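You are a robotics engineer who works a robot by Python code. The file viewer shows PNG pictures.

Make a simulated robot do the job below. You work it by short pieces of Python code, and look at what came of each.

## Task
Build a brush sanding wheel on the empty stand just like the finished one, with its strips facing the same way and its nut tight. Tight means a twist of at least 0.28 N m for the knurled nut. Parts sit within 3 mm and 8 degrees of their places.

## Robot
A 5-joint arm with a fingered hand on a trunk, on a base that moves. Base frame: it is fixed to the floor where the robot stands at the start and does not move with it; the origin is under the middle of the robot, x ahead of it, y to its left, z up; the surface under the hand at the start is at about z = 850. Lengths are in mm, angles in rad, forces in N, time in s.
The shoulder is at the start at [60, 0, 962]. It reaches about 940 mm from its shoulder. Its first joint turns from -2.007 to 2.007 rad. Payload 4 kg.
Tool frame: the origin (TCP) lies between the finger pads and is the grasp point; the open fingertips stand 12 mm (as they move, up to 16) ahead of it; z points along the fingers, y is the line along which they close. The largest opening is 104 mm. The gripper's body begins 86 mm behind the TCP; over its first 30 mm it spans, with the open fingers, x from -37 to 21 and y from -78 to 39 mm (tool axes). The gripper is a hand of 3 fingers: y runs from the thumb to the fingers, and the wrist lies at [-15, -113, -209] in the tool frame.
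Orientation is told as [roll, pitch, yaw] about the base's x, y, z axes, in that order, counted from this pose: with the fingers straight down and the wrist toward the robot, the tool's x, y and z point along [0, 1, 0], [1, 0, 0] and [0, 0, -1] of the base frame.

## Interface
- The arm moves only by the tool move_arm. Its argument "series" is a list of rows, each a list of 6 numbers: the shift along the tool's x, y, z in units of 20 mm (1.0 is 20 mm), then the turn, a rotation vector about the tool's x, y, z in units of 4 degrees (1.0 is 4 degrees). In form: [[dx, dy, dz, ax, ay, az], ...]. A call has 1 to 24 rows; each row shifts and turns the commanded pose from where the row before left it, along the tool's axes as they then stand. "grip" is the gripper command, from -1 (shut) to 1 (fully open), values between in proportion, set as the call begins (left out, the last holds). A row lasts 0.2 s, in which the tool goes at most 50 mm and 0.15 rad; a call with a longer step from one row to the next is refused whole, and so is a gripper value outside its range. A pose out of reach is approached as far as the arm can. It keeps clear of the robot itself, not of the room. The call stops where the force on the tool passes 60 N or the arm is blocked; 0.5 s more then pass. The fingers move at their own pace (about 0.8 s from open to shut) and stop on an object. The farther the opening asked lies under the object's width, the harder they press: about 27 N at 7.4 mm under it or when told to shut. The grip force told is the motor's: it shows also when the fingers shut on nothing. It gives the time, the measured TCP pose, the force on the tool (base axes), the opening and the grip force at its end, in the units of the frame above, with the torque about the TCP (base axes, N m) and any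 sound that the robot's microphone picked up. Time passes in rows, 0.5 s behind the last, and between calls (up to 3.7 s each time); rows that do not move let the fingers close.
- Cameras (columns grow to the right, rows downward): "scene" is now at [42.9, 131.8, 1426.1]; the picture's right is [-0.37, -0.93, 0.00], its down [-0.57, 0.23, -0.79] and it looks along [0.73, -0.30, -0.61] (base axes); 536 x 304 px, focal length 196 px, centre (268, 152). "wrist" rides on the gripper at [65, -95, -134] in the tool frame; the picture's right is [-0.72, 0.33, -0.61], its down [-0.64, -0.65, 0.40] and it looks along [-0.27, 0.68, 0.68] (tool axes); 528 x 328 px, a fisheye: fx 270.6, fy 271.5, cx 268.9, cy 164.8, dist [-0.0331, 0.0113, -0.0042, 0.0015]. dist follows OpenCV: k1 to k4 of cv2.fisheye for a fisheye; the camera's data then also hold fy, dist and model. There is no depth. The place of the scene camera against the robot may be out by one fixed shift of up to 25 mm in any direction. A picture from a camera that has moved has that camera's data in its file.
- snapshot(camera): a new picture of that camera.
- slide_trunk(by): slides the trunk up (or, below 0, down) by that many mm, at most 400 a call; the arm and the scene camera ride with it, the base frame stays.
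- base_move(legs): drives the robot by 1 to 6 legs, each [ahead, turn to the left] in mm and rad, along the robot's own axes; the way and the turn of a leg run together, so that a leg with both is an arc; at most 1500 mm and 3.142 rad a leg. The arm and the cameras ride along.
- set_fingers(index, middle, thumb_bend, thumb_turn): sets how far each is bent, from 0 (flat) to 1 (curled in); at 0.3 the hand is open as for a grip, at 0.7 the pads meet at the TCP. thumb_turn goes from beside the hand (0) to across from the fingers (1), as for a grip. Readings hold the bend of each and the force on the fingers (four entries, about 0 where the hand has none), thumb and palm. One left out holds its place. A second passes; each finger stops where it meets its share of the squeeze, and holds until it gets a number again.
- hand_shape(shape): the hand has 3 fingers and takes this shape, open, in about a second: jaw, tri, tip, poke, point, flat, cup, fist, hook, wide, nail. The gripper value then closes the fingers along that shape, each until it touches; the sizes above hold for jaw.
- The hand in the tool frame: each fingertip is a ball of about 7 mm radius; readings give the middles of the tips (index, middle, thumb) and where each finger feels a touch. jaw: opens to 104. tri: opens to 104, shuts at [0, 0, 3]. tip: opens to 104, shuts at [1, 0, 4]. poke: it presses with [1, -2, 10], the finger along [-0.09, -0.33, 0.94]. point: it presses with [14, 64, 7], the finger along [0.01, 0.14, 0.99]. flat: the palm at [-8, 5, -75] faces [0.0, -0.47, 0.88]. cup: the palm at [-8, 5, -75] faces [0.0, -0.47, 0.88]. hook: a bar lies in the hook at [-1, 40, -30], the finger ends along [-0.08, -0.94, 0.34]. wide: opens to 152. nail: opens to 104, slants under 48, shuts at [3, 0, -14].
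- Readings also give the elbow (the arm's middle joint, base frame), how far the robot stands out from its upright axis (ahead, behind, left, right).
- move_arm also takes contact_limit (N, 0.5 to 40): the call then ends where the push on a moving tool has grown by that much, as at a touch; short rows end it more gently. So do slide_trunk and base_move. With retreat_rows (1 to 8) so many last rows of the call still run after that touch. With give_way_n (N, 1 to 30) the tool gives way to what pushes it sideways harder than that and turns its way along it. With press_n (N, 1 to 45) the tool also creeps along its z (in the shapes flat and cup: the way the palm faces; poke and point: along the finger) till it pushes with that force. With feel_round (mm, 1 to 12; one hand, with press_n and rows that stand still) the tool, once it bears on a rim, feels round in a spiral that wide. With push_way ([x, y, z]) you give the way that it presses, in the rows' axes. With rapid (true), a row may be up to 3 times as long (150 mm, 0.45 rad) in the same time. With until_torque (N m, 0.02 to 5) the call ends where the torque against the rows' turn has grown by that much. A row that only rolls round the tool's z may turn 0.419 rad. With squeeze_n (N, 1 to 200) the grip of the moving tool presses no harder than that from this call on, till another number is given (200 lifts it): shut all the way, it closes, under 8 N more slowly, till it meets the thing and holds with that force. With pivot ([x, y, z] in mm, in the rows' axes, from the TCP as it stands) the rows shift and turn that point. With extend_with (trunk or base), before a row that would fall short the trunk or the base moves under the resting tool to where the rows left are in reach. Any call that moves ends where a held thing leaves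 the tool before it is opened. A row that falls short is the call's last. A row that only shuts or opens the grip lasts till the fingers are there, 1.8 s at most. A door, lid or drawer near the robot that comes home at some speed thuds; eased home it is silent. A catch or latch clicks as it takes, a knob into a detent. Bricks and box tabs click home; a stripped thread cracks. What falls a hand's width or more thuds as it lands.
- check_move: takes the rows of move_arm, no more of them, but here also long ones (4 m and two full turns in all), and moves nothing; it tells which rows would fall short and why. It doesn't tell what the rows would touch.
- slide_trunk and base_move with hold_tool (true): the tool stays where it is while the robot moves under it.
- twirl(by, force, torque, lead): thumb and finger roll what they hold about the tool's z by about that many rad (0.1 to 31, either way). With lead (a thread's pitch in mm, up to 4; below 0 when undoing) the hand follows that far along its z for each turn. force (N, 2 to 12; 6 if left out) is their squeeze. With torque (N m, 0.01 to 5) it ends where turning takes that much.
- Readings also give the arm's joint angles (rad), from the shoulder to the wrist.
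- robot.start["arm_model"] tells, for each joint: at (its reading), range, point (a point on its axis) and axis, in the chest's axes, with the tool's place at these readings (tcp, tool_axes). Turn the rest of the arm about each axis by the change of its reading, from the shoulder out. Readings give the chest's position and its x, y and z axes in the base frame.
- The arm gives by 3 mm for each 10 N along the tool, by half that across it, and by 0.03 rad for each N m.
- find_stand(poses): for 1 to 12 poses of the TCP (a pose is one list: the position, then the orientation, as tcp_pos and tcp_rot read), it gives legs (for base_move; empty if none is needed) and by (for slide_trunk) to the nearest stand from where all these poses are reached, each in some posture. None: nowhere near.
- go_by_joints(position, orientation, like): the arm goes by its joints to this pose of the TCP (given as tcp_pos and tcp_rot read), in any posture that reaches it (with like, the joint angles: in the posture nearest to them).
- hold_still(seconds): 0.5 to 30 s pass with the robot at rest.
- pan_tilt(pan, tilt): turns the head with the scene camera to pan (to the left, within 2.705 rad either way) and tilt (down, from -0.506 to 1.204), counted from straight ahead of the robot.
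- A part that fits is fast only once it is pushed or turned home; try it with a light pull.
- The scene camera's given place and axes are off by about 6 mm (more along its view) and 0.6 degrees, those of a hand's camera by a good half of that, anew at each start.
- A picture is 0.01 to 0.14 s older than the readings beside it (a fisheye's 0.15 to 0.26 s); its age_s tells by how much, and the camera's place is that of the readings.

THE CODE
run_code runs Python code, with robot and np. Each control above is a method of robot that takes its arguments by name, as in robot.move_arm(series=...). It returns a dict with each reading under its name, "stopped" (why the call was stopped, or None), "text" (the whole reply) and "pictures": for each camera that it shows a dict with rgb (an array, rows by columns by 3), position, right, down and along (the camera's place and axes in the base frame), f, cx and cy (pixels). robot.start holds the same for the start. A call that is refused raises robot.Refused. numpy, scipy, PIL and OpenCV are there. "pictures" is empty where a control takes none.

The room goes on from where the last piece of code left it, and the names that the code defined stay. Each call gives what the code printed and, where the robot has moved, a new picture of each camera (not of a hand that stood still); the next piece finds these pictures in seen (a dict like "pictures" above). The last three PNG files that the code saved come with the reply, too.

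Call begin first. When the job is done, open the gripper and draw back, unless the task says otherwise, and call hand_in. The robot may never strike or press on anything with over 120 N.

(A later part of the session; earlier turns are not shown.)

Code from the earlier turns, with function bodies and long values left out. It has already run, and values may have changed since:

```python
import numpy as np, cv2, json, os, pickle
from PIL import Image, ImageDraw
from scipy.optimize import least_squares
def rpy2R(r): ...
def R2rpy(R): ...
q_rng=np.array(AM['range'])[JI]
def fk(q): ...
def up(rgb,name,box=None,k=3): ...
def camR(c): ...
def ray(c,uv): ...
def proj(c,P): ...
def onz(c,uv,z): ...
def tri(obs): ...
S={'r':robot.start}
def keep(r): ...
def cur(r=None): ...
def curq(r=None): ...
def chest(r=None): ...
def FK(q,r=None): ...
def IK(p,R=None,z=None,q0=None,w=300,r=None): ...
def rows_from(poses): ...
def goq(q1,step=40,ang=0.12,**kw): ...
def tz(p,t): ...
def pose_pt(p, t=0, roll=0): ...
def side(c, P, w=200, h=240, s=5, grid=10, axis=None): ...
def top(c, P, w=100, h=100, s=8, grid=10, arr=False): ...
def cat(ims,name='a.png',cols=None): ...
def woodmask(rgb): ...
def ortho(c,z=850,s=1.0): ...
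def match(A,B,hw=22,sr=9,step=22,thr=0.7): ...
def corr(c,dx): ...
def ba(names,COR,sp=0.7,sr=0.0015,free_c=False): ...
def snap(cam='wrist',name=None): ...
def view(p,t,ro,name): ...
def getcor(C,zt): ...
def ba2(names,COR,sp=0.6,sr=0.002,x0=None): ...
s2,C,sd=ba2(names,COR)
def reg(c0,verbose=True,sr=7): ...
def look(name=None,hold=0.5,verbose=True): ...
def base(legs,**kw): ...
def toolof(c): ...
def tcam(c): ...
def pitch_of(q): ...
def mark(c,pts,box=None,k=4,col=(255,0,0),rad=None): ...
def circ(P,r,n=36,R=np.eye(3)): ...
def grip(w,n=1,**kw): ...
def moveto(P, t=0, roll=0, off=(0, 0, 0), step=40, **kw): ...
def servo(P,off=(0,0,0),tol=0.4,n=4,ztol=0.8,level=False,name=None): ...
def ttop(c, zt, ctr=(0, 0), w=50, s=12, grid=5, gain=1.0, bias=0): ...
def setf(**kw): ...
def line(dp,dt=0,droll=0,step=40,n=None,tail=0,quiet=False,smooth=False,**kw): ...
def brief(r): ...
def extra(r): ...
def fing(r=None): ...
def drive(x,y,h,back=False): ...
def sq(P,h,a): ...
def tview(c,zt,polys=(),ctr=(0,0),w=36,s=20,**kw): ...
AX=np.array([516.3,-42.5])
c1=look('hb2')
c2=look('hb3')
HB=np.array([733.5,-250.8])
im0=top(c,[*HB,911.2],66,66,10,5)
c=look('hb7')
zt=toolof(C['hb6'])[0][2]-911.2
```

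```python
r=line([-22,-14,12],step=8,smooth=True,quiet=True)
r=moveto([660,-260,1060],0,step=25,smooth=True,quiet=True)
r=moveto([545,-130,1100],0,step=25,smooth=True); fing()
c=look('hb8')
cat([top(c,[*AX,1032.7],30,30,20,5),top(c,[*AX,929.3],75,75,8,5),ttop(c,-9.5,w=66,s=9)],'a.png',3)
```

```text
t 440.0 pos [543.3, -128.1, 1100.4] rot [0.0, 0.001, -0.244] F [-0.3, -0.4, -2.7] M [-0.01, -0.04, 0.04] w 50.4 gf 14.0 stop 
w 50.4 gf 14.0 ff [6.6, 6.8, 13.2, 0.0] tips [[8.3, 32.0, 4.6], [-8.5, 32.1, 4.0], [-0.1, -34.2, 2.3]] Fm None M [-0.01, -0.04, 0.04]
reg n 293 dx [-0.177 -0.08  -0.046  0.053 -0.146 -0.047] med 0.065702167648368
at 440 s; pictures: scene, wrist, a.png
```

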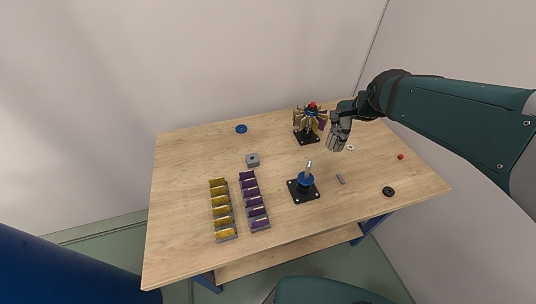

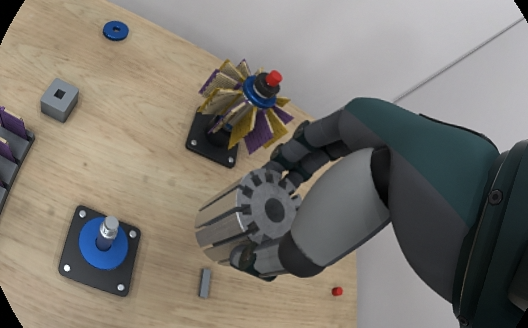

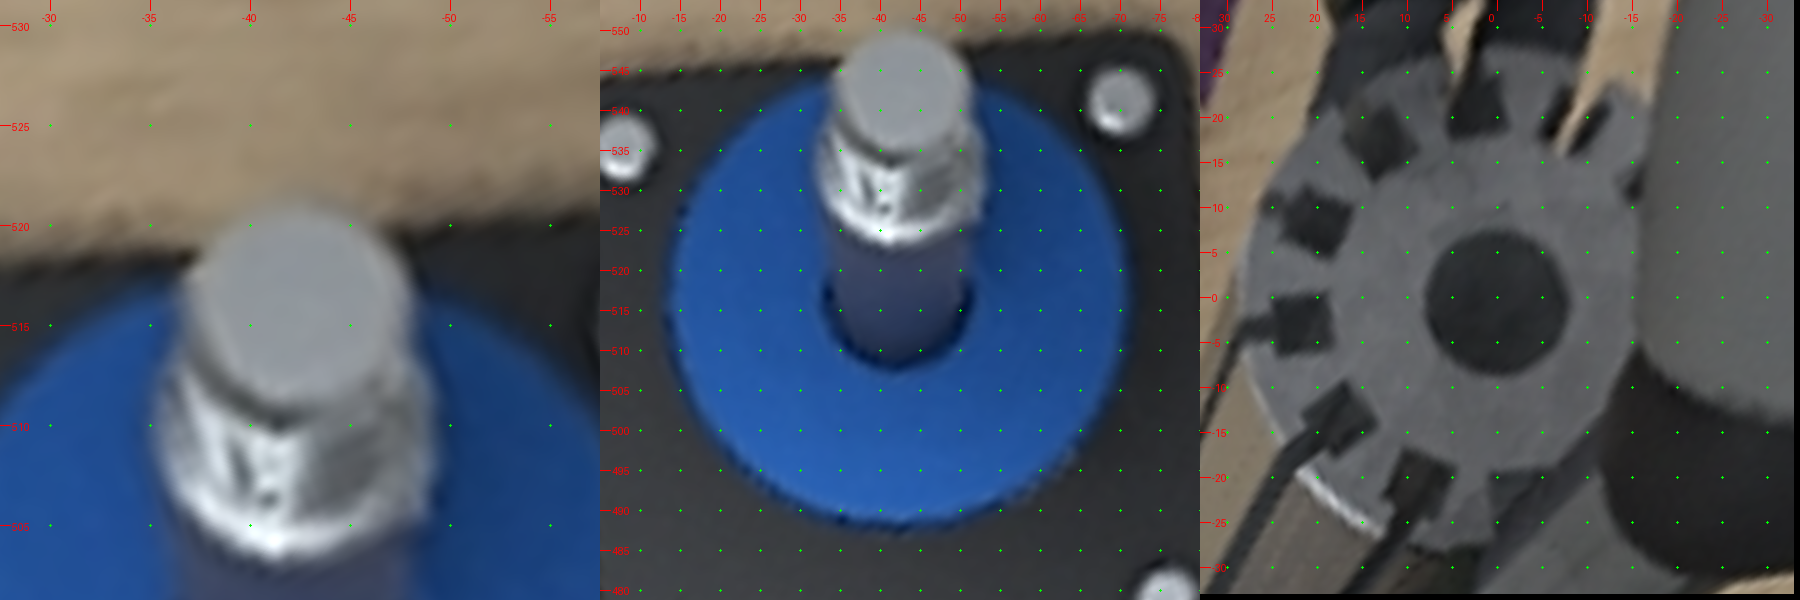

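```python
OFF=(0,-0.6,51.1)
r=moveto([*AX,1047],0,off=OFF,step=20,smooth=True,quiet=True)
c=servo([*AX,1040],off=OFF,name='hb9',tol=0.5)
r=line([0,0,-29],step=3,contact_limit=3)
if not r['stopped']:
    c=servo([*AX,1011],off=OFF,name='hb10',tol=0.4)
    r=line([0,0,-16],step=2,contact_limit=3.5); fing()
if not r['stopped']:
    r=line([0,0,-70],step=4,contact_limit=4); fing()
c=look('hb11'); fing(); print(toolof(c)[0])
up(c['rgb'],'a.png',(160,140,340,300),5)
```

```text
servo err [0.304 0.158 0.585] it 1 nreg 233 rpy [-0.002 -0.003 -0.056]
t 446.4 pos [516.7, -41.8, 1062.3] rot [-0.003, -0.001, -0.057] F [-0.4, -0.2, -2.5] M [0.03, -0.03, -0.01] w 50.4 gf 13.9 stop 
servo err [0.372 0.025 0.092] it 1 nreg 211 rpy [-0.002 -0.003 -0.056]
t 449.8 pos [516.1, -42.5, 1047.2] rot [-0.003, -0.001, -0.057] F [-0.1, -0.2, -3.1] M [0.05, 0.05, -0.01] w 50.4 gf 13.4 stop 
w 50.4 gf 13.4 ff [5.4, 6.8, 13.4, 0.0] tips [[8.3, 32.0, 4.6], [-10.3, 32.6, 3.7], [-0.1, -34.2, 2.3]] Fm None M [0.05, 0.05, -0.01]
t 453.9 pos [518.0, -41.5, 983.5] rot [-0.003, -0.003, -0.055] F [-1.2, 0.1, 0.7] M [-0.03, -0.01, -0.03] w 45.1 gf 13.8 stop stopped in row 18: the force on the tool changed by as much as was ask
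w 45.1 gf 13.8 ff [6.9, 6.2, 13.0, 0.0] tips [[9.2, 29.4, 3.8], [-9.0, 30.5, 3.9], [-0.6, -32.6, 2.2]] Fm None M [-0.03, -0.01, -0.03]
reg n 167 dx [ 0.119 -1.02  -0.427  0.148 -0.05  -0.073] med 0.05785044698048835
w 44.6 gf 14.0 ff [7.0, 6.1, 13.0, 0.0] tips [[9.2, 29.4, 3.8], [-9.0, 30.5, 3.9], [-0.6, -32.6, 2.2]] Fm [0.46, 0.11, 0.25] M [-0.03, -0.04, -0.01]
[516.964 -42.343 984.248]
at 454 s; pictures: scene, wrist, a.png
```

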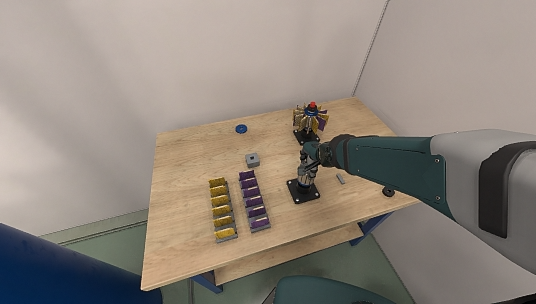

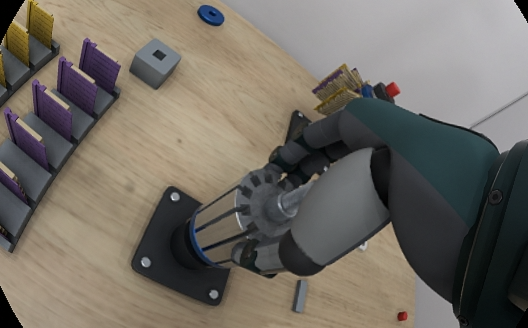

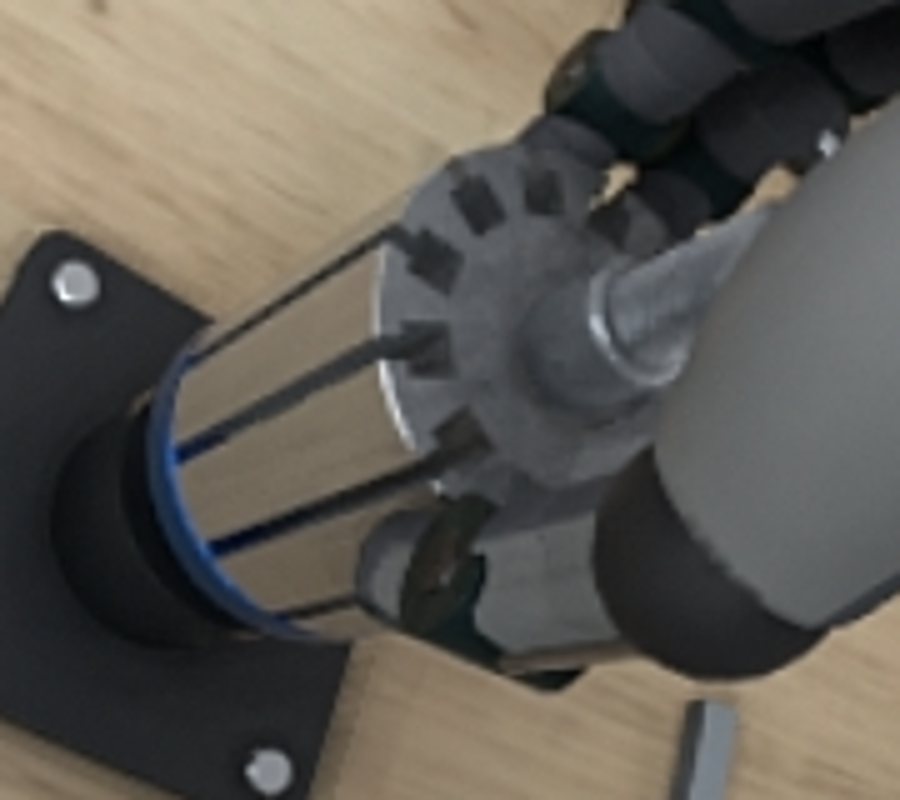

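```python
r=grip(76,n=2)
c0=look('hb12',verbose=False)
r=line([0,0,1060-toolof(c0)[0][2]],step=15,contact_limit=4)
c1=look('hb13')
r=moveto([560,-110,1065],-0.1,step=20,smooth=True,quiet=True)
c2=look('hb14')
cat([top(c,[*AX,990],66,66,9,5) for c in (c0,c1,c2)]+[side(c0,[*AX,960],66,100,6)],'a.png',2)
```

```text
t 459.5 pos [514.9, -41.8, 1060.1] rot [-0.003, -0.003, -0.055] F [0.6, 0.2, 0.5] M [0.03, -0.02, -0.02] w 79.2 gf 0.1 stop 
reg n 230 dx [ 0.3    0.933 -1.152  0.226  0.104 -0.03 ] med 0.07079229795738229
reg n 349 dx [-0.128  0.151  1.541 -0.129 -0.099  0.11 ] med 0.05789562170610907
at 462 s; pictures: scene, wrist, a.png
```

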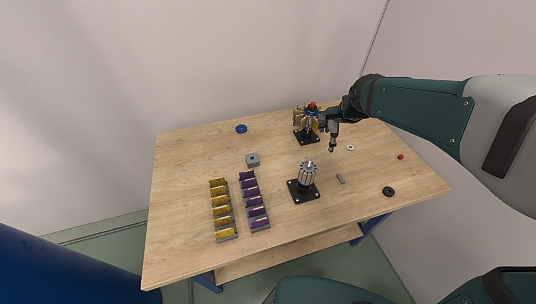

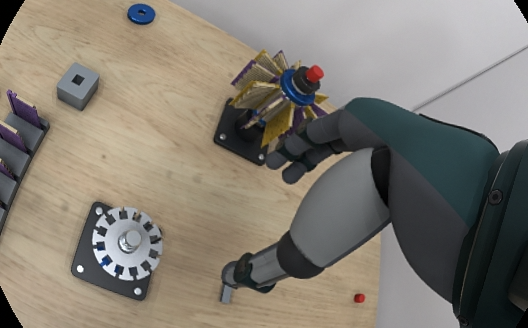

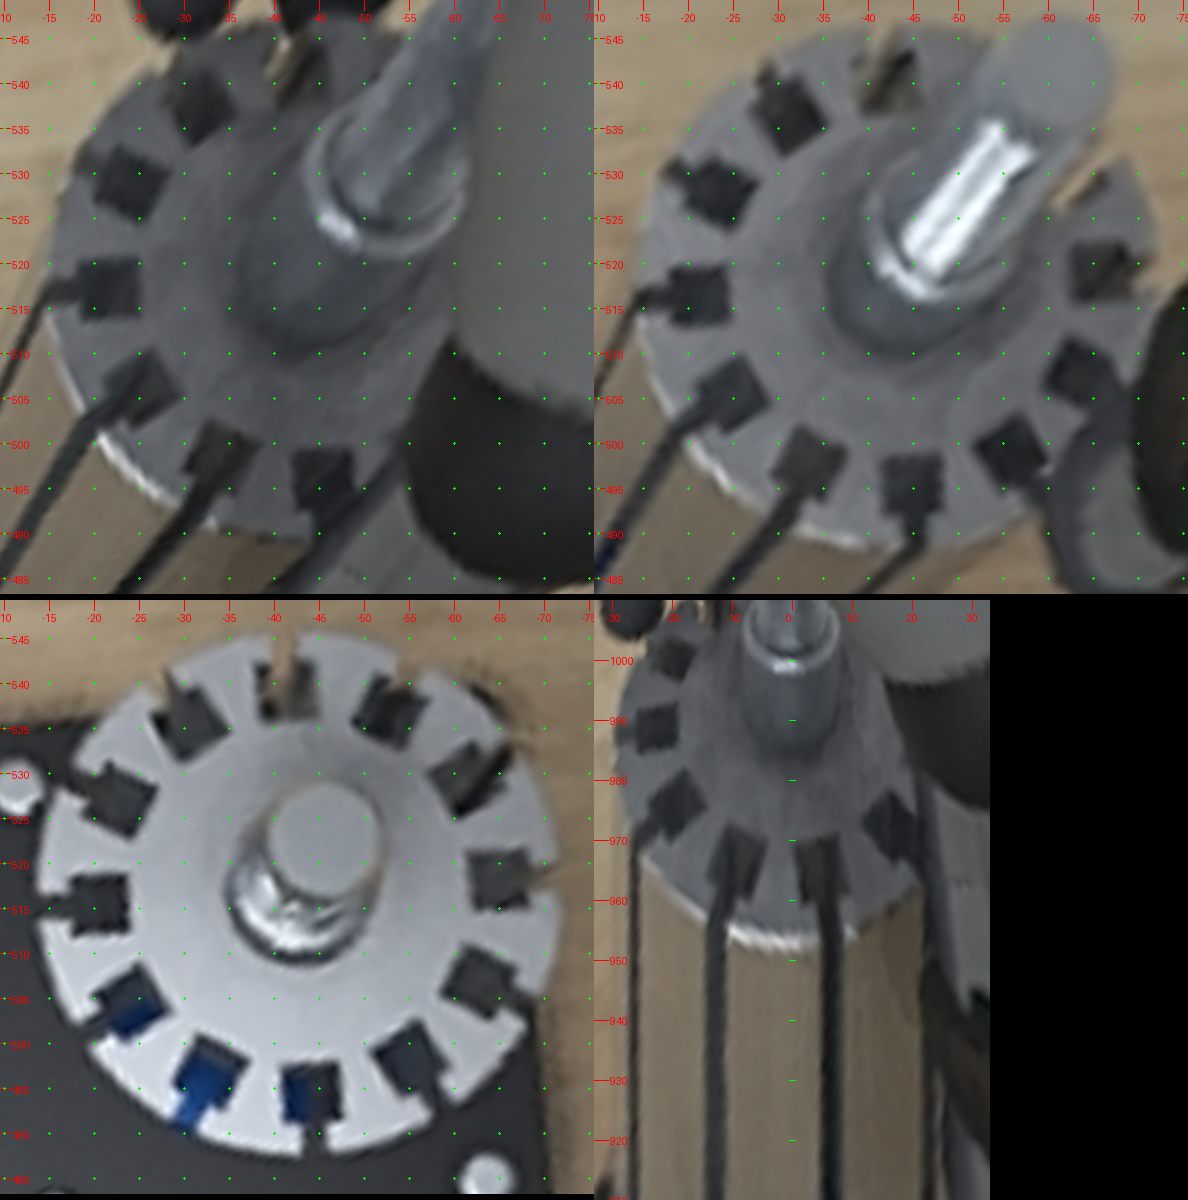

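```python
lib8=r'''
from scipy.optimize import minimize
from scipy.ndimage import map_coordinates
def gray(c):
    if 'g' not in c: c['g']=np.log(np.asarray(c['rgb']).astype(float).sum(2)+15)
    return c['g']
def samp(c,P,img=None):
    uv=proj(c,P)-0.5; return map_coordinates(gray(c) if img is None else img,[uv[:,1],uv[:,0]],order=1,mode='nearest')
def slot_edges(r0=18.4,r1=24.8,hw=3.2):
    E=[]
    for u in np.linspace(-2.2,2.2,5): E.append((r0,u,-1,0))
    for r in np.linspace(r0+1,r1-1,5): E+= [(r,hw,0,1),(r,-hw,0,-1)]
    for u in (-2.4,2.4): E.append((r1,u,1,0))
    return np.array(E)
def hubpts(x,ks=range(12),d=0.8,E=None):
    E=slot_edges() if E is None else E; o=[];i=[]
    for k in ks:
        a=x[3]+k*np.pi/6; M=np.array([[np.cos(a),np.sin(a),0],[-np.sin(a),np.cos(a),0]])
        o.append(x[:3]+(E[:,:2]+d*E[:,2:])@M); i.append(x[:3]+(E[:,:2]-d*E[:,2:])@M)
    return np.vstack(o),np.vstack(i)
def fithub(cs,x0,free=(0,1,2,3),ks=range(12),scan=True):
    x0=np.array(x0,float); free=list(free); sc=np.array([1,1,1,0.04])
    def cost(x,d=0.8):
        o,i=hubpts(x,ks,d); return -sum(np.tanh((samp(c,o)-samp(c,i))/0.6).mean() for c in cs)/len(cs)
    if scan:
        A=x0[3]+np.radians(np.arange(-15,15,1.5)); x0[3]=A[np.argmin([cost(np.r_[x0[:3],a],1.5) for a in A])]
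    for d in (1.4,0.7):
        def f(v):
            x=x0.copy(); x[free]+=v*sc[free]; return cost(x,d)
        s=minimize(f,np.zeros(len(free)),method='Nelder-Mead',options=dict(initial_simplex=np.vstack([np.zeros(len(free)),0.6*np.eye(len(free))]),xatol=0.01,fatol=1e-5))
        x0[free]+=s.x*sc[free]
    return x0,-s.fun
'''
open('lib8.py','w').write(lib8); exec(lib8)
x,s_=fithub([c0,c1,c2],[516.4,-42.5,992.5,0.05]); print(x,np.degrees(x[3]),s_)
for c in (c0,c1,c2): xx,s_=fithub([c],x,free=(0,1,3),scan=False); print(xx,np.degrees(xx[3]),s_)
xx,s_=fithub([C['hb2'],C['hb3'],C['hb5']],[733.5,-250.8,911.2,0.26]); print('on table',xx,s_)
FW=np.array([789.5,-147])
im=side(C['w5'],[*FW,970],70,160,8); im2=side(C['w4'],[*FW,970],70,160,8)
for I,c in((im,C['w5']),(im2,C['w4'])):
    dr=ImageDraw.Draw(I); P=np.array([*FW,970]); d=P-c['position']; d[2]=0; d/=np.linalg.norm(d); rt=np.array([d[1],-d[0],0])
    for r_,z in((24,901),(15,907),(28.7,922),(28.7,930.5),(28.5,992.5),(28.7,1001),(16,1005),(19.5,1019.5),(9.7,1042)):
        Q=circ([*FW,z],r_,48); t=((P-c['position'])@d)/((Q-c['position'])@d); Q=c['position']+(Q-c['position'])*t[:,None]
        for q_ in Q:
            u=((q_-P)@rt+35)*8; v=(1050-q_[2])*8; dr.ellipse([u-1,v-1,u+1,v+1],fill=(0,255,255))
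cat([im,im2])
```

```text
[516.365 -42.501 992.863   0.06 ] 3.41839697821198 0.6087856070036329
[516.363 -42.307 992.863   0.062] 3.539997418475863 0.37597595904809333
[516.182 -42.495 992.863   0.058] 3.330104892481195 0.571952212657212
[516.491 -42.605 992.863   0.061] 3.4693152874326634 0.8943278298287499
on table [ 733.374 -250.79   910.934    0.285] 0.6129664417812511
at 462 s; pictures: a.png
```

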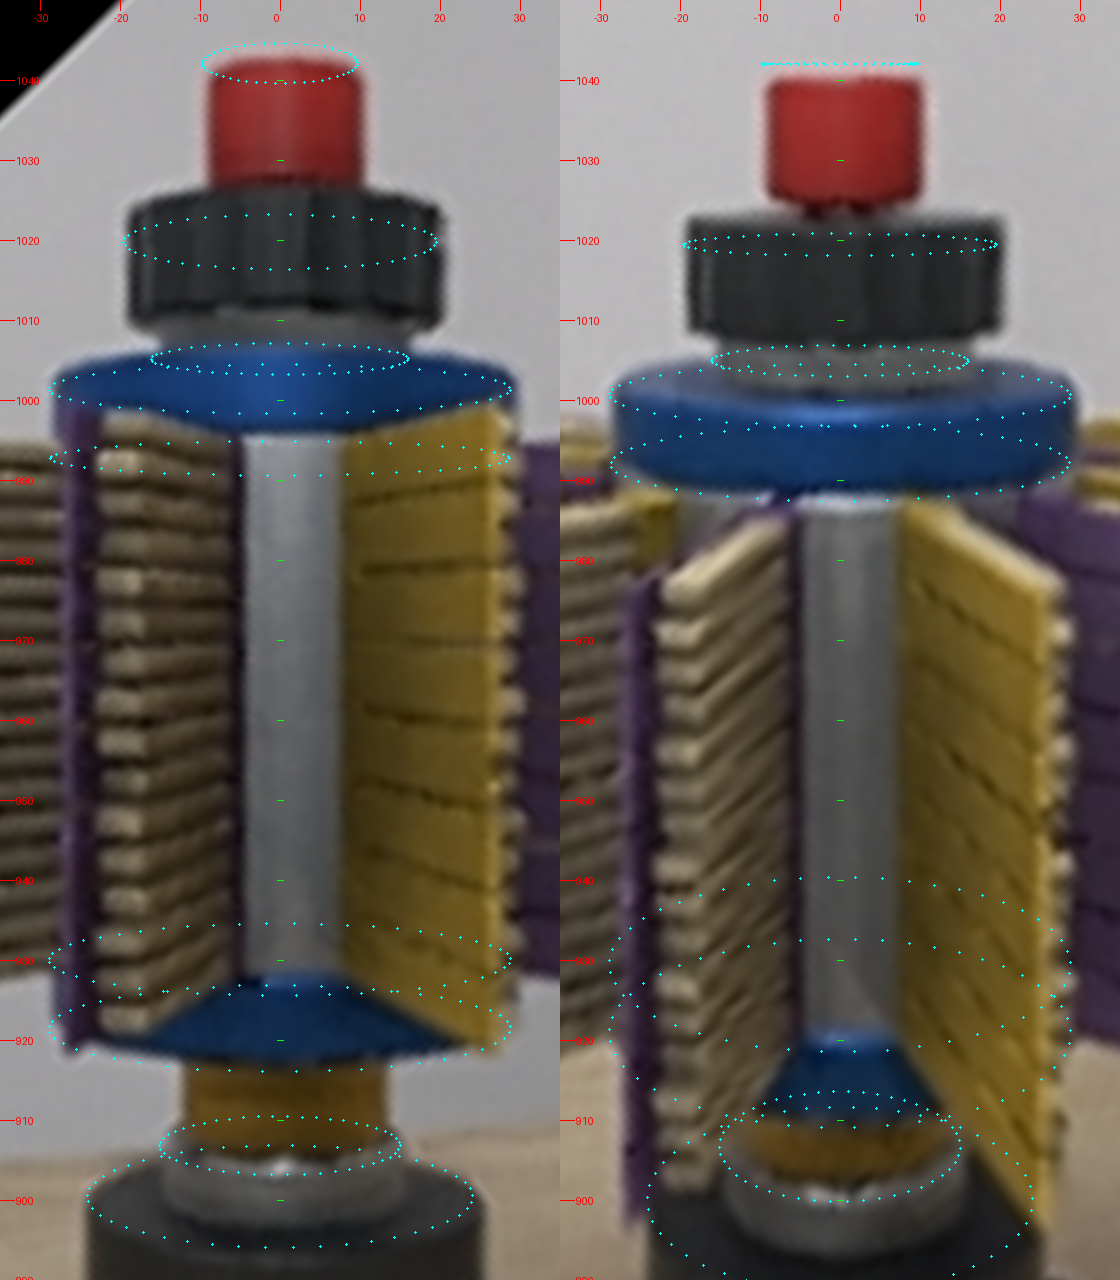

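```python
HUB=x.copy()
r=moveto([540,-110,1100],0,step=20,smooth=True,quiet=True)
r=drive(-55,152,-0.26,back=True); brief(r)
keep(robot.pan_tilt(pan=0.1,tilt=0.8))
keep(robot.hand_shape(shape='jaw'))
cs=[]
for i,(p,t) in enumerate([([500,70,1000],-0.2),([620,80,1000],-0.25),([620,190,1000],-0.25),([490,180,1000],-0.2)]):
    if i==0: moveto([500,70,1090],0,step=30,smooth=True,quiet=True)
    r=moveto(p,t,step=25,smooth=True,quiet=True); cs.append(look('rk%d'%i))
cat([top(cs[0],[502,146,917],80,230,5),top(cs[1],[502,146,917],80,230,5),top(cs[3],[492,258,917],80,230,5),top(cs[2],[492,258,917],80,230,5)])
```

```text
[[0, -0.5761672737722527], [-186.6461089870346, 0], [0, 0.7636692178510573]]
[-54.0, 151.4, -0.252] None [-55.7, 150.7, 1070.3]
t 468.6 pos [454.4, 142.5, 1100.9] rot [-0.005, 0.007, -0.012] F [0.4, 0.1, -0.1] M [0.01, -0.02, 0.0] w 78.9 gf 0.0 stop 
reg n 184 dx [-0.083  0.069 -0.444  0.036 -0.067  0.016] med 0.05499287499054616
reg n 312 dx [-0.261  0.098 -0.281  0.197 -0.169 -0.162] med 0.04585560724521543
reg n 362 dx [ 0.628  0.315  0.153  0.081  0.121 -0.114] med 0.047097252136211416
reg n 286 dx [ 0.119  0.145 -0.645  0.1    0.108 -0.075] med 0.05794472877965973
at 490 s; pictures: scene, wrist, a.png
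```

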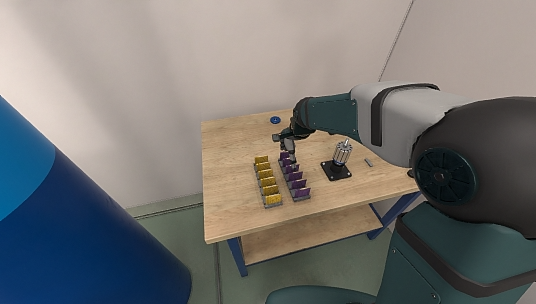

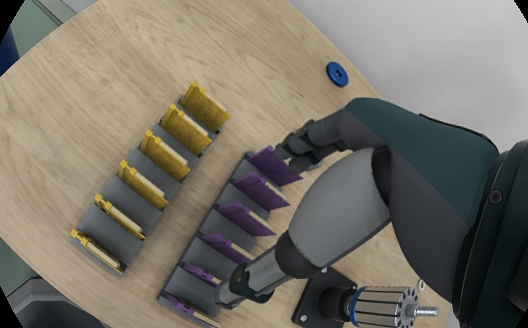

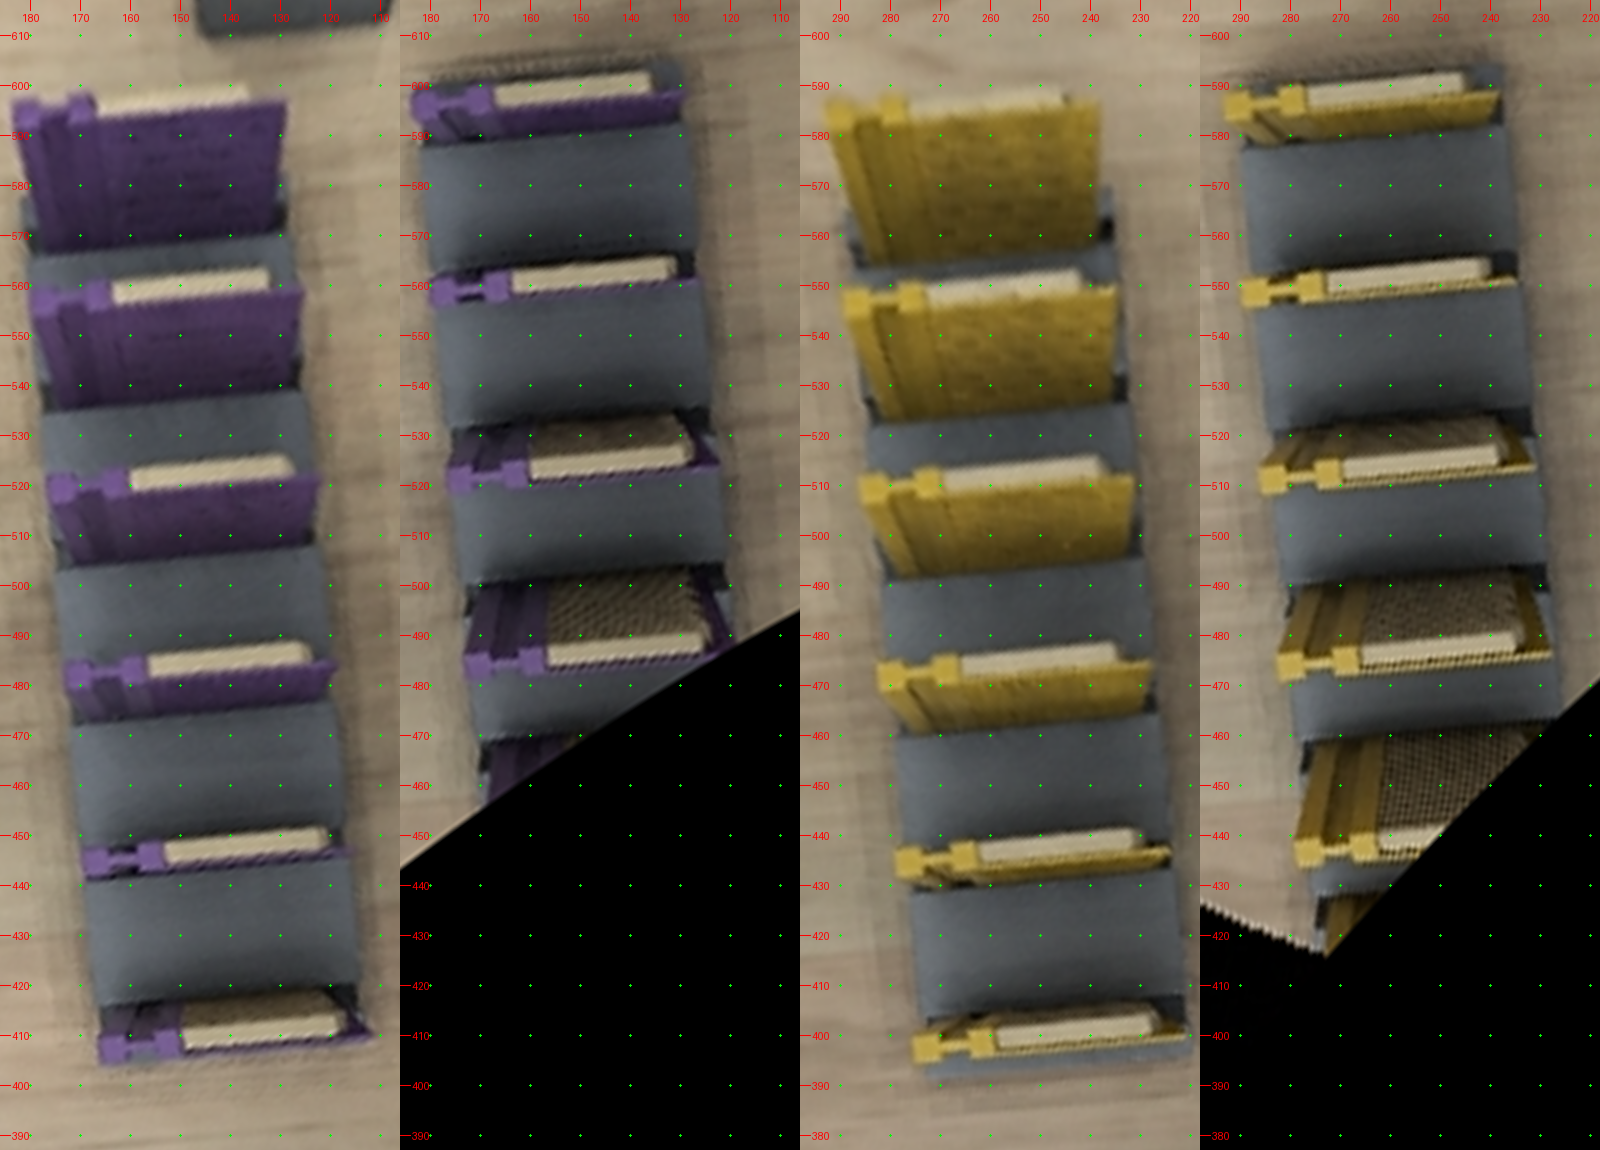

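```python
cat([top(c,[558,152,914],64,20,12,2) for c in (cs[0],cs[1],C['d3'])]+[top(c,[548,261,914],64,20,12,2) for c in (cs[2],cs[3],C['d1'])]+[top(c,[446,141,914],64,20,12,2) for c in (cs[0],C['d2'])]+[top(c,[436,250,914],64,20,12,2) for c in (cs[3],C['d0'])],'a.png',2)
n_=np.array([0.996,0.089,0])
cat([side(C['d4'],[593,152,885],80,80,9,5,axis=n_),side(C['d0'],[396,248,885],80,80,9,5,axis=n_)],'b.png')
```

```text
at 490 s; pictures: a.png, b.png
```

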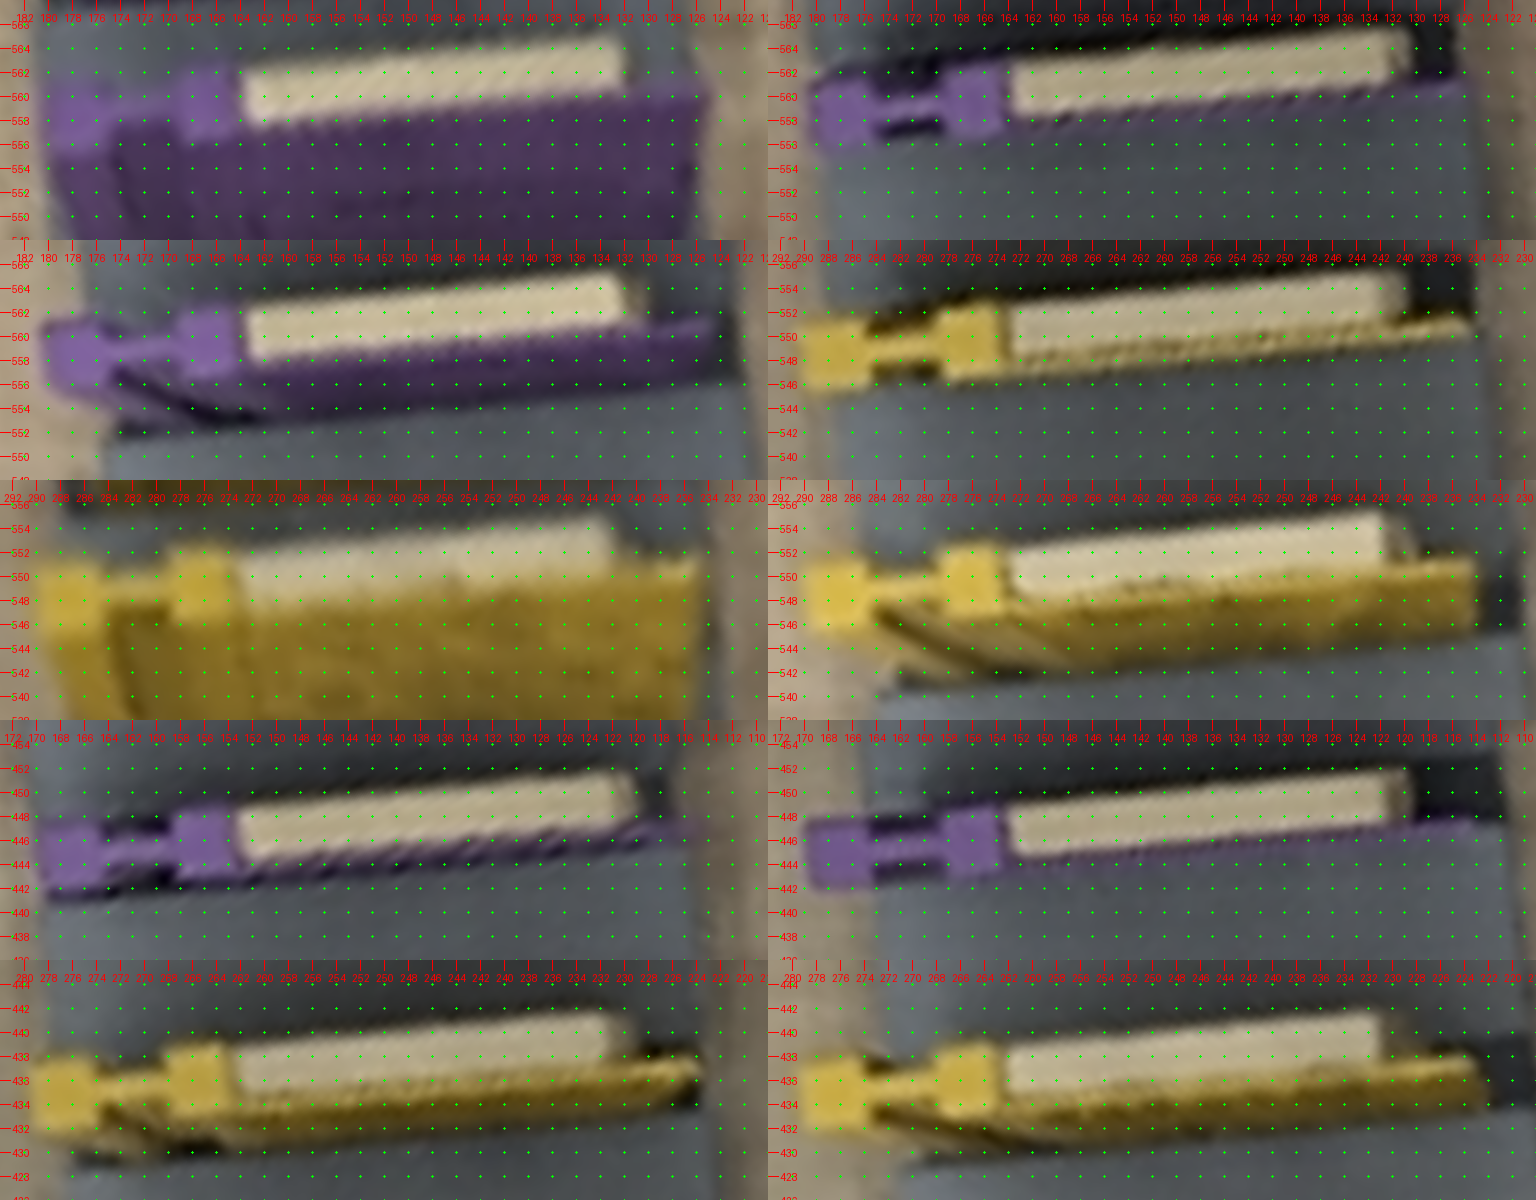

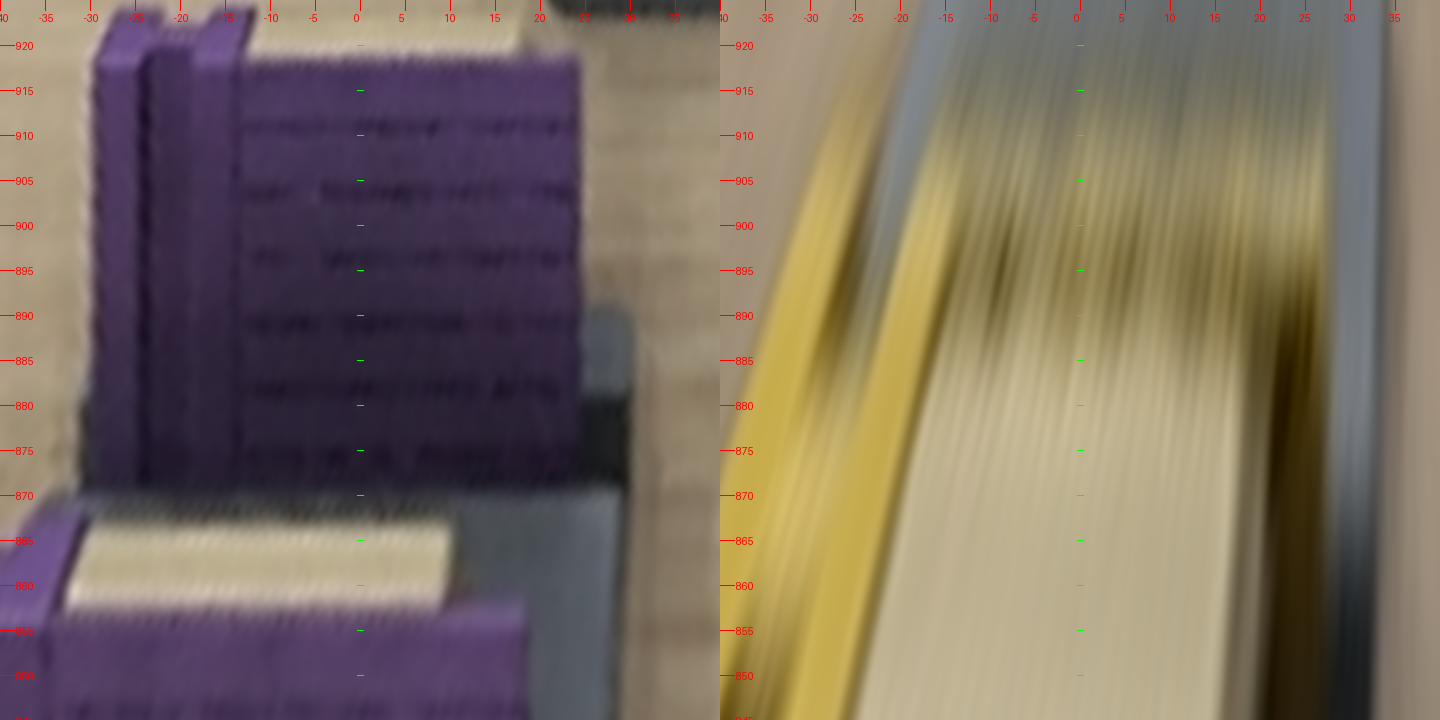

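```python
lib9=r'''
RA=np.radians(5.2); NRM=np.array([np.cos(RA),np.sin(RA),0]); DIR=np.array([np.sin(RA),-np.cos(RA),0]); ZS=914.3; SLEN=59.3; RB=21.6; UG=30; DEP=4.5
def bead0(col,k):
    return np.r_[(np.array([445,167.])+(k-1)*np.array([37.77,3.45])) if col=='p' else (np.array([435,276.7])+(k-1)*np.array([37.83,3.43])),ZS]
def grasp_q(b):
    P=b+UG*DIR-np.array([0,0,DEP]); q0=pose_pt(P)[0]
    def f(q):
        p,R=FK(q); return np.r_[p-P,300*(R[:,1]-NRM)]
    s=least_squares(f,np.clip(q0,q_rng[:,0]+1e-4,q_rng[:,1]-1e-4),bounds=(q_rng[:,0],q_rng[:,1])); return s.x,np.linalg.norm(s.fun)
def place_dir(t,roll,off,dtool,hub):
    a=np.radians(-115)
    for i in range(4):
        slot=np.array([hub[0]+RB*np.cos(a),hub[1]+RB*np.sin(a),hub[2]])
        q,e=pose_pt(slot,t,roll); q,e=pose_pt(slot-FK(q)[1]@off,t,roll); q,e=pose_pt(slot-FK(q)[1]@off,t,roll)
        d=FK(q)[1]@dtool; a=np.arctan2(d[1],d[0])
    return a,q,e
def plan(col,k):
    b=bead0(col,k); q,e=grasp_q(b); p,R=FK(q)
    off=R.T@(b-np.array([0,0,SLEN])-p); dtool=R.T@DIR
    a,q2,e2=place_dir(pitch_of(q),q[4],off,dtool,HUB)
    return dict(b=b,q=q,p=p,R=R,t=pitch_of(q),roll=q[4],off=off,dtool=dtool,a=a,q2=q2,e=max(e,e2))
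'''
open('lib9.py','w').write(lib9); exec(lib9)
for col in 'py':
    for k in range(6):
        P=plan(col,k); print(col,k,P['q'],'t %.3f'%P['t'],P['off'],'dir %.1f'%np.degrees(P['a']),P['q2'],'%.2f'%P['e'])
```

```text
p 0 [-0.232  0.12   2.473 -0.103 -0.149] t 0.005 [34.791  0.    51.89 ] dir -108.7 [ 0.185  0.202  1.871  0.418 -0.149] 0.01
p 1 [-0.241  0.205  2.353 -0.067 -0.137] t 0.004 [34.427  0.    52.132] dir -109.3 [ 0.186  0.201  1.872  0.418 -0.137] 0.01
p 2 [-0.249  0.288  2.228 -0.024 -0.127] t 0.004 [34.114  0.    52.337] dir -109.8 [ 0.187  0.2    1.874  0.418 -0.127] 0.01
p 3 [-0.256  0.37   2.098  0.025 -0.119] t 0.003 [33.842  0.    52.513] dir -110.2 [ 0.188  0.199  1.875  0.419 -0.119] 0.01
p 4 [-0.262  0.452  1.961  0.08  -0.111] t 0.003 [33.604  0.    52.666] dir -110.6 [ 0.188  0.198  1.876  0.419 -0.111] 0.01
p 5 [-0.267  0.537  1.815  0.141 -0.105] t 0.002 [33.393  0.    52.8  ] dir -110.9 [ 0.189  0.197  1.877  0.419 -0.105] 0.01
y 0 [-0.476  0.129  2.474 -0.114  0.157] t 0.006 [24.665  0.    57.398] dir -123.8 [0.205 0.158 1.937 0.395 0.157] 0.01
y 1 [-0.466  0.213  2.353 -0.076  0.145] t 0.005 [25.092  0.    57.213] dir -123.2 [0.205 0.16  1.934 0.397 0.145] 0.01
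y 2 [-0.458  0.294  2.228 -0.031  0.134] t 0.004 [25.456  0.    57.052] dir -122.7 [0.204 0.162 1.931 0.399 0.134] 0.01
y 3 [-0.45   0.375  2.098  0.019  0.125] t 0.004 [25.77   0.    56.911] dir -122.3 [0.204 0.163 1.928 0.401 0.125] 0.01
y 4 [-0.444  0.457  1.96   0.075  0.117] t 0.003 [26.043  0.    56.787] dir -121.9 [0.203 0.165 1.926 0.402 0.117] 0.01
y 5 [-0.439  0.542  1.815  0.137  0.11 ] t 0.003 [26.283  0.    56.676] dir -121.5 [0.203 0.166 1.924 0.403 0.11 ] 0.01
at 490 s; pictures: none, as the robot has not moved
```

```python
keep(robot.hand_shape(shape='tri')); grip(74)
r=moveto([490,120,1075],0,step=30,smooth=True,quiet=True)
r=moveto([*AX,1070],0,0.09,step=30,smooth=True,quiet=True)
c=look('hr0'); x,s_=fithub([c],HUB,free=(0,1,3)); print(x,np.degrees(x[3]),s_)
r=moveto([*AX,1010],0,0.09,step=10,contact_limit=3,quiet=True)
r=moveto([*AX,984],0,0.09,step=10,contact_limit=3,quiet=True)
c=servo([*AX,984],tol=0.7,ztol=2)
r=grip(0,n=4,squeeze_n=6); keep(robot.hold_still(seconds=1)); fing()
r=line([0,0,0],droll=-0.175,n=8,tail=2); fing()
r=grip(74,n=2)
r=line([0,0,80],step=15,contact_limit=4,quiet=True)
c=look('hr1'); x,s_=fithub([c],HUB,free=(0,1,3)); print(x,np.degrees(x[3]),s_)
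cat([top(C['hr0'],HUB[:3],66,66,10,5),top(c,HUB[:3],66,66,10,5)])
```

```text
reg n 288 dx [ 1.559 -0.261  0.179 -0.057 -0.069  0.017] med 0.060202413535627386
[516.417 -42.53  992.863   0.059] 3.372875537399365 0.503009088992004
servo err [ 0.565 -0.37  -0.121] it 1 nreg 206 rpy [ 0.056  0.005 -0.443]
w 50.3 gf 5.8 ff [2.7, 3.7, 6.3, 0.0] tips [[8.6, 31.9, 3.3], [-8.1, 33.4, 4.3], [-0.1, -32.9, 2.8]] Fm [0.74, 0.21, 0.65] M [0.04, 0.06, 0.01]
t 509.4 pos [515.3, -42.7, 984.1] rot [-0.047, 0.008, -0.295] F [0.8, 0.2, -0.2] M [-0.01, 0.03, -0.03] w 47.8 gf 5.7 stop 
w 47.8 gf 5.7 ff [2.2, 2.7, 4.9, 0.0] tips [[9.0, 30.8, 4.3], [-9.3, 30.9, 3.8], [1.3, -32.1, 2.0]] Fm [0.68, 0.72, 0.03] M [-0.01, 0.03, -0.03]
reg n 287 dx [ 0.3    0.572 -0.167 -0.142 -0.29   0.039] med 0.05340428746015391
[515.89  -42.648 992.863   0.234] 13.406909729176267 0.5497924013033357
at 515 s; pictures: scene, wrist, a.png
```

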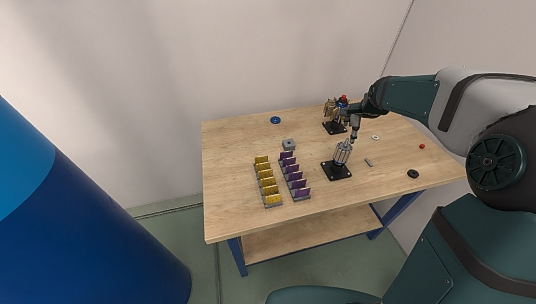

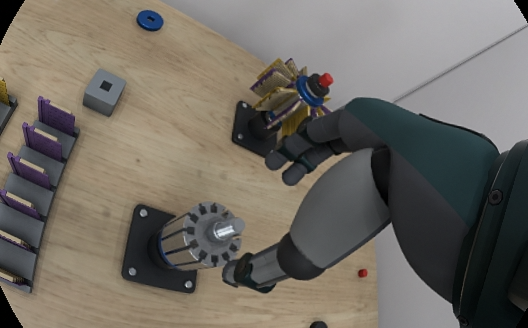

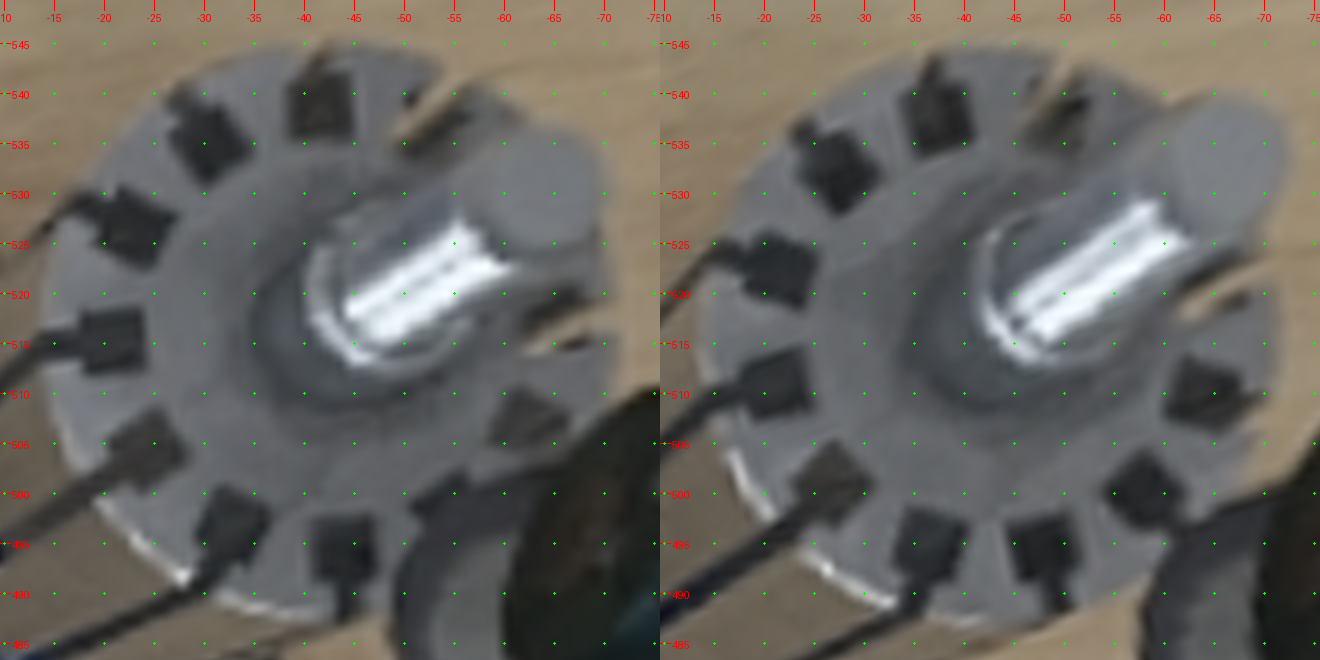

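```python
HUB=x.copy()
def strip_wire(b,d,up_,n=None):
    # b: top centre of the bead, d: along the blade, up_: along the spine (upwards)
    n=np.cross(up_,d); L=[]
    for u0,u1,h0,h1 in ((-2.6,2.6,-2.8,2.8),(8.2,13.4,-3,3)):
        for z in (0,SLEN): L.append([b+u*d+v*n-z*up_ for u,v in((u0,h0),(u1,h0),(u1,h1),(u0,h1),(u0,h0))])
        L+= [[b+u*d+v*n,b+u*d+v*n-SLEN*up_] for u,v in((u0,h0),(u0,h1))]
    L.append([b+u*d-2*n-z*up_ for u,z in((13.4,0),(51.7,0),(51.7,SLEN),(13.4,SLEN))])
    return L
def wire(c,L,box,k=6,col=(0,255,0)):
    im=up(c['rgb'],None,box,k); dr=ImageDraw.Draw(im)
    for P in L:
        P=np.array(P); P=np.vstack([np.linspace(a,b,6) for a,b in zip(P[:-1],P[1:])])
        dr.line([tuple(u) for u in (proj(c,P)-np.array(box[:2]))*k],fill=col)
    return im
Z=np.array([0,0,1.])
P=plan('p',0)
r=moveto(P['p']+[0,0,150],P['t'],P['roll'],step=30,smooth=True,quiet=True,grip=24/52-1)
r=moveto(P['p']+[0,0,25],P['t'],P['roll'],step=25,smooth=True,quiet=True)
c=servo(P['p']+[0,0,25],tol=0.6,ztol=2,name='s0a')
im0=wire(c,strip_wire(P['b'],DIR,Z),(170,170,310,300))
r=line([0,0,-25],step=6,contact_limit=3,quiet=True)
c=servo(P['p'],tol=0.5,ztol=1,name='s0b')
cat([im0,wire(c,strip_wire(P['b'],DIR,Z),(170,150,310,280))])
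```

```text
servo err [0.041 0.264 0.332] it 2 nreg 45 rpy [-0.091  0.006  0.089]
servo err [-0.042  0.377 -0.085] it 3 nreg 19 rpy [-0.091  0.005  0.088]
at 527 s; pictures: scene, wrist, a.png
```

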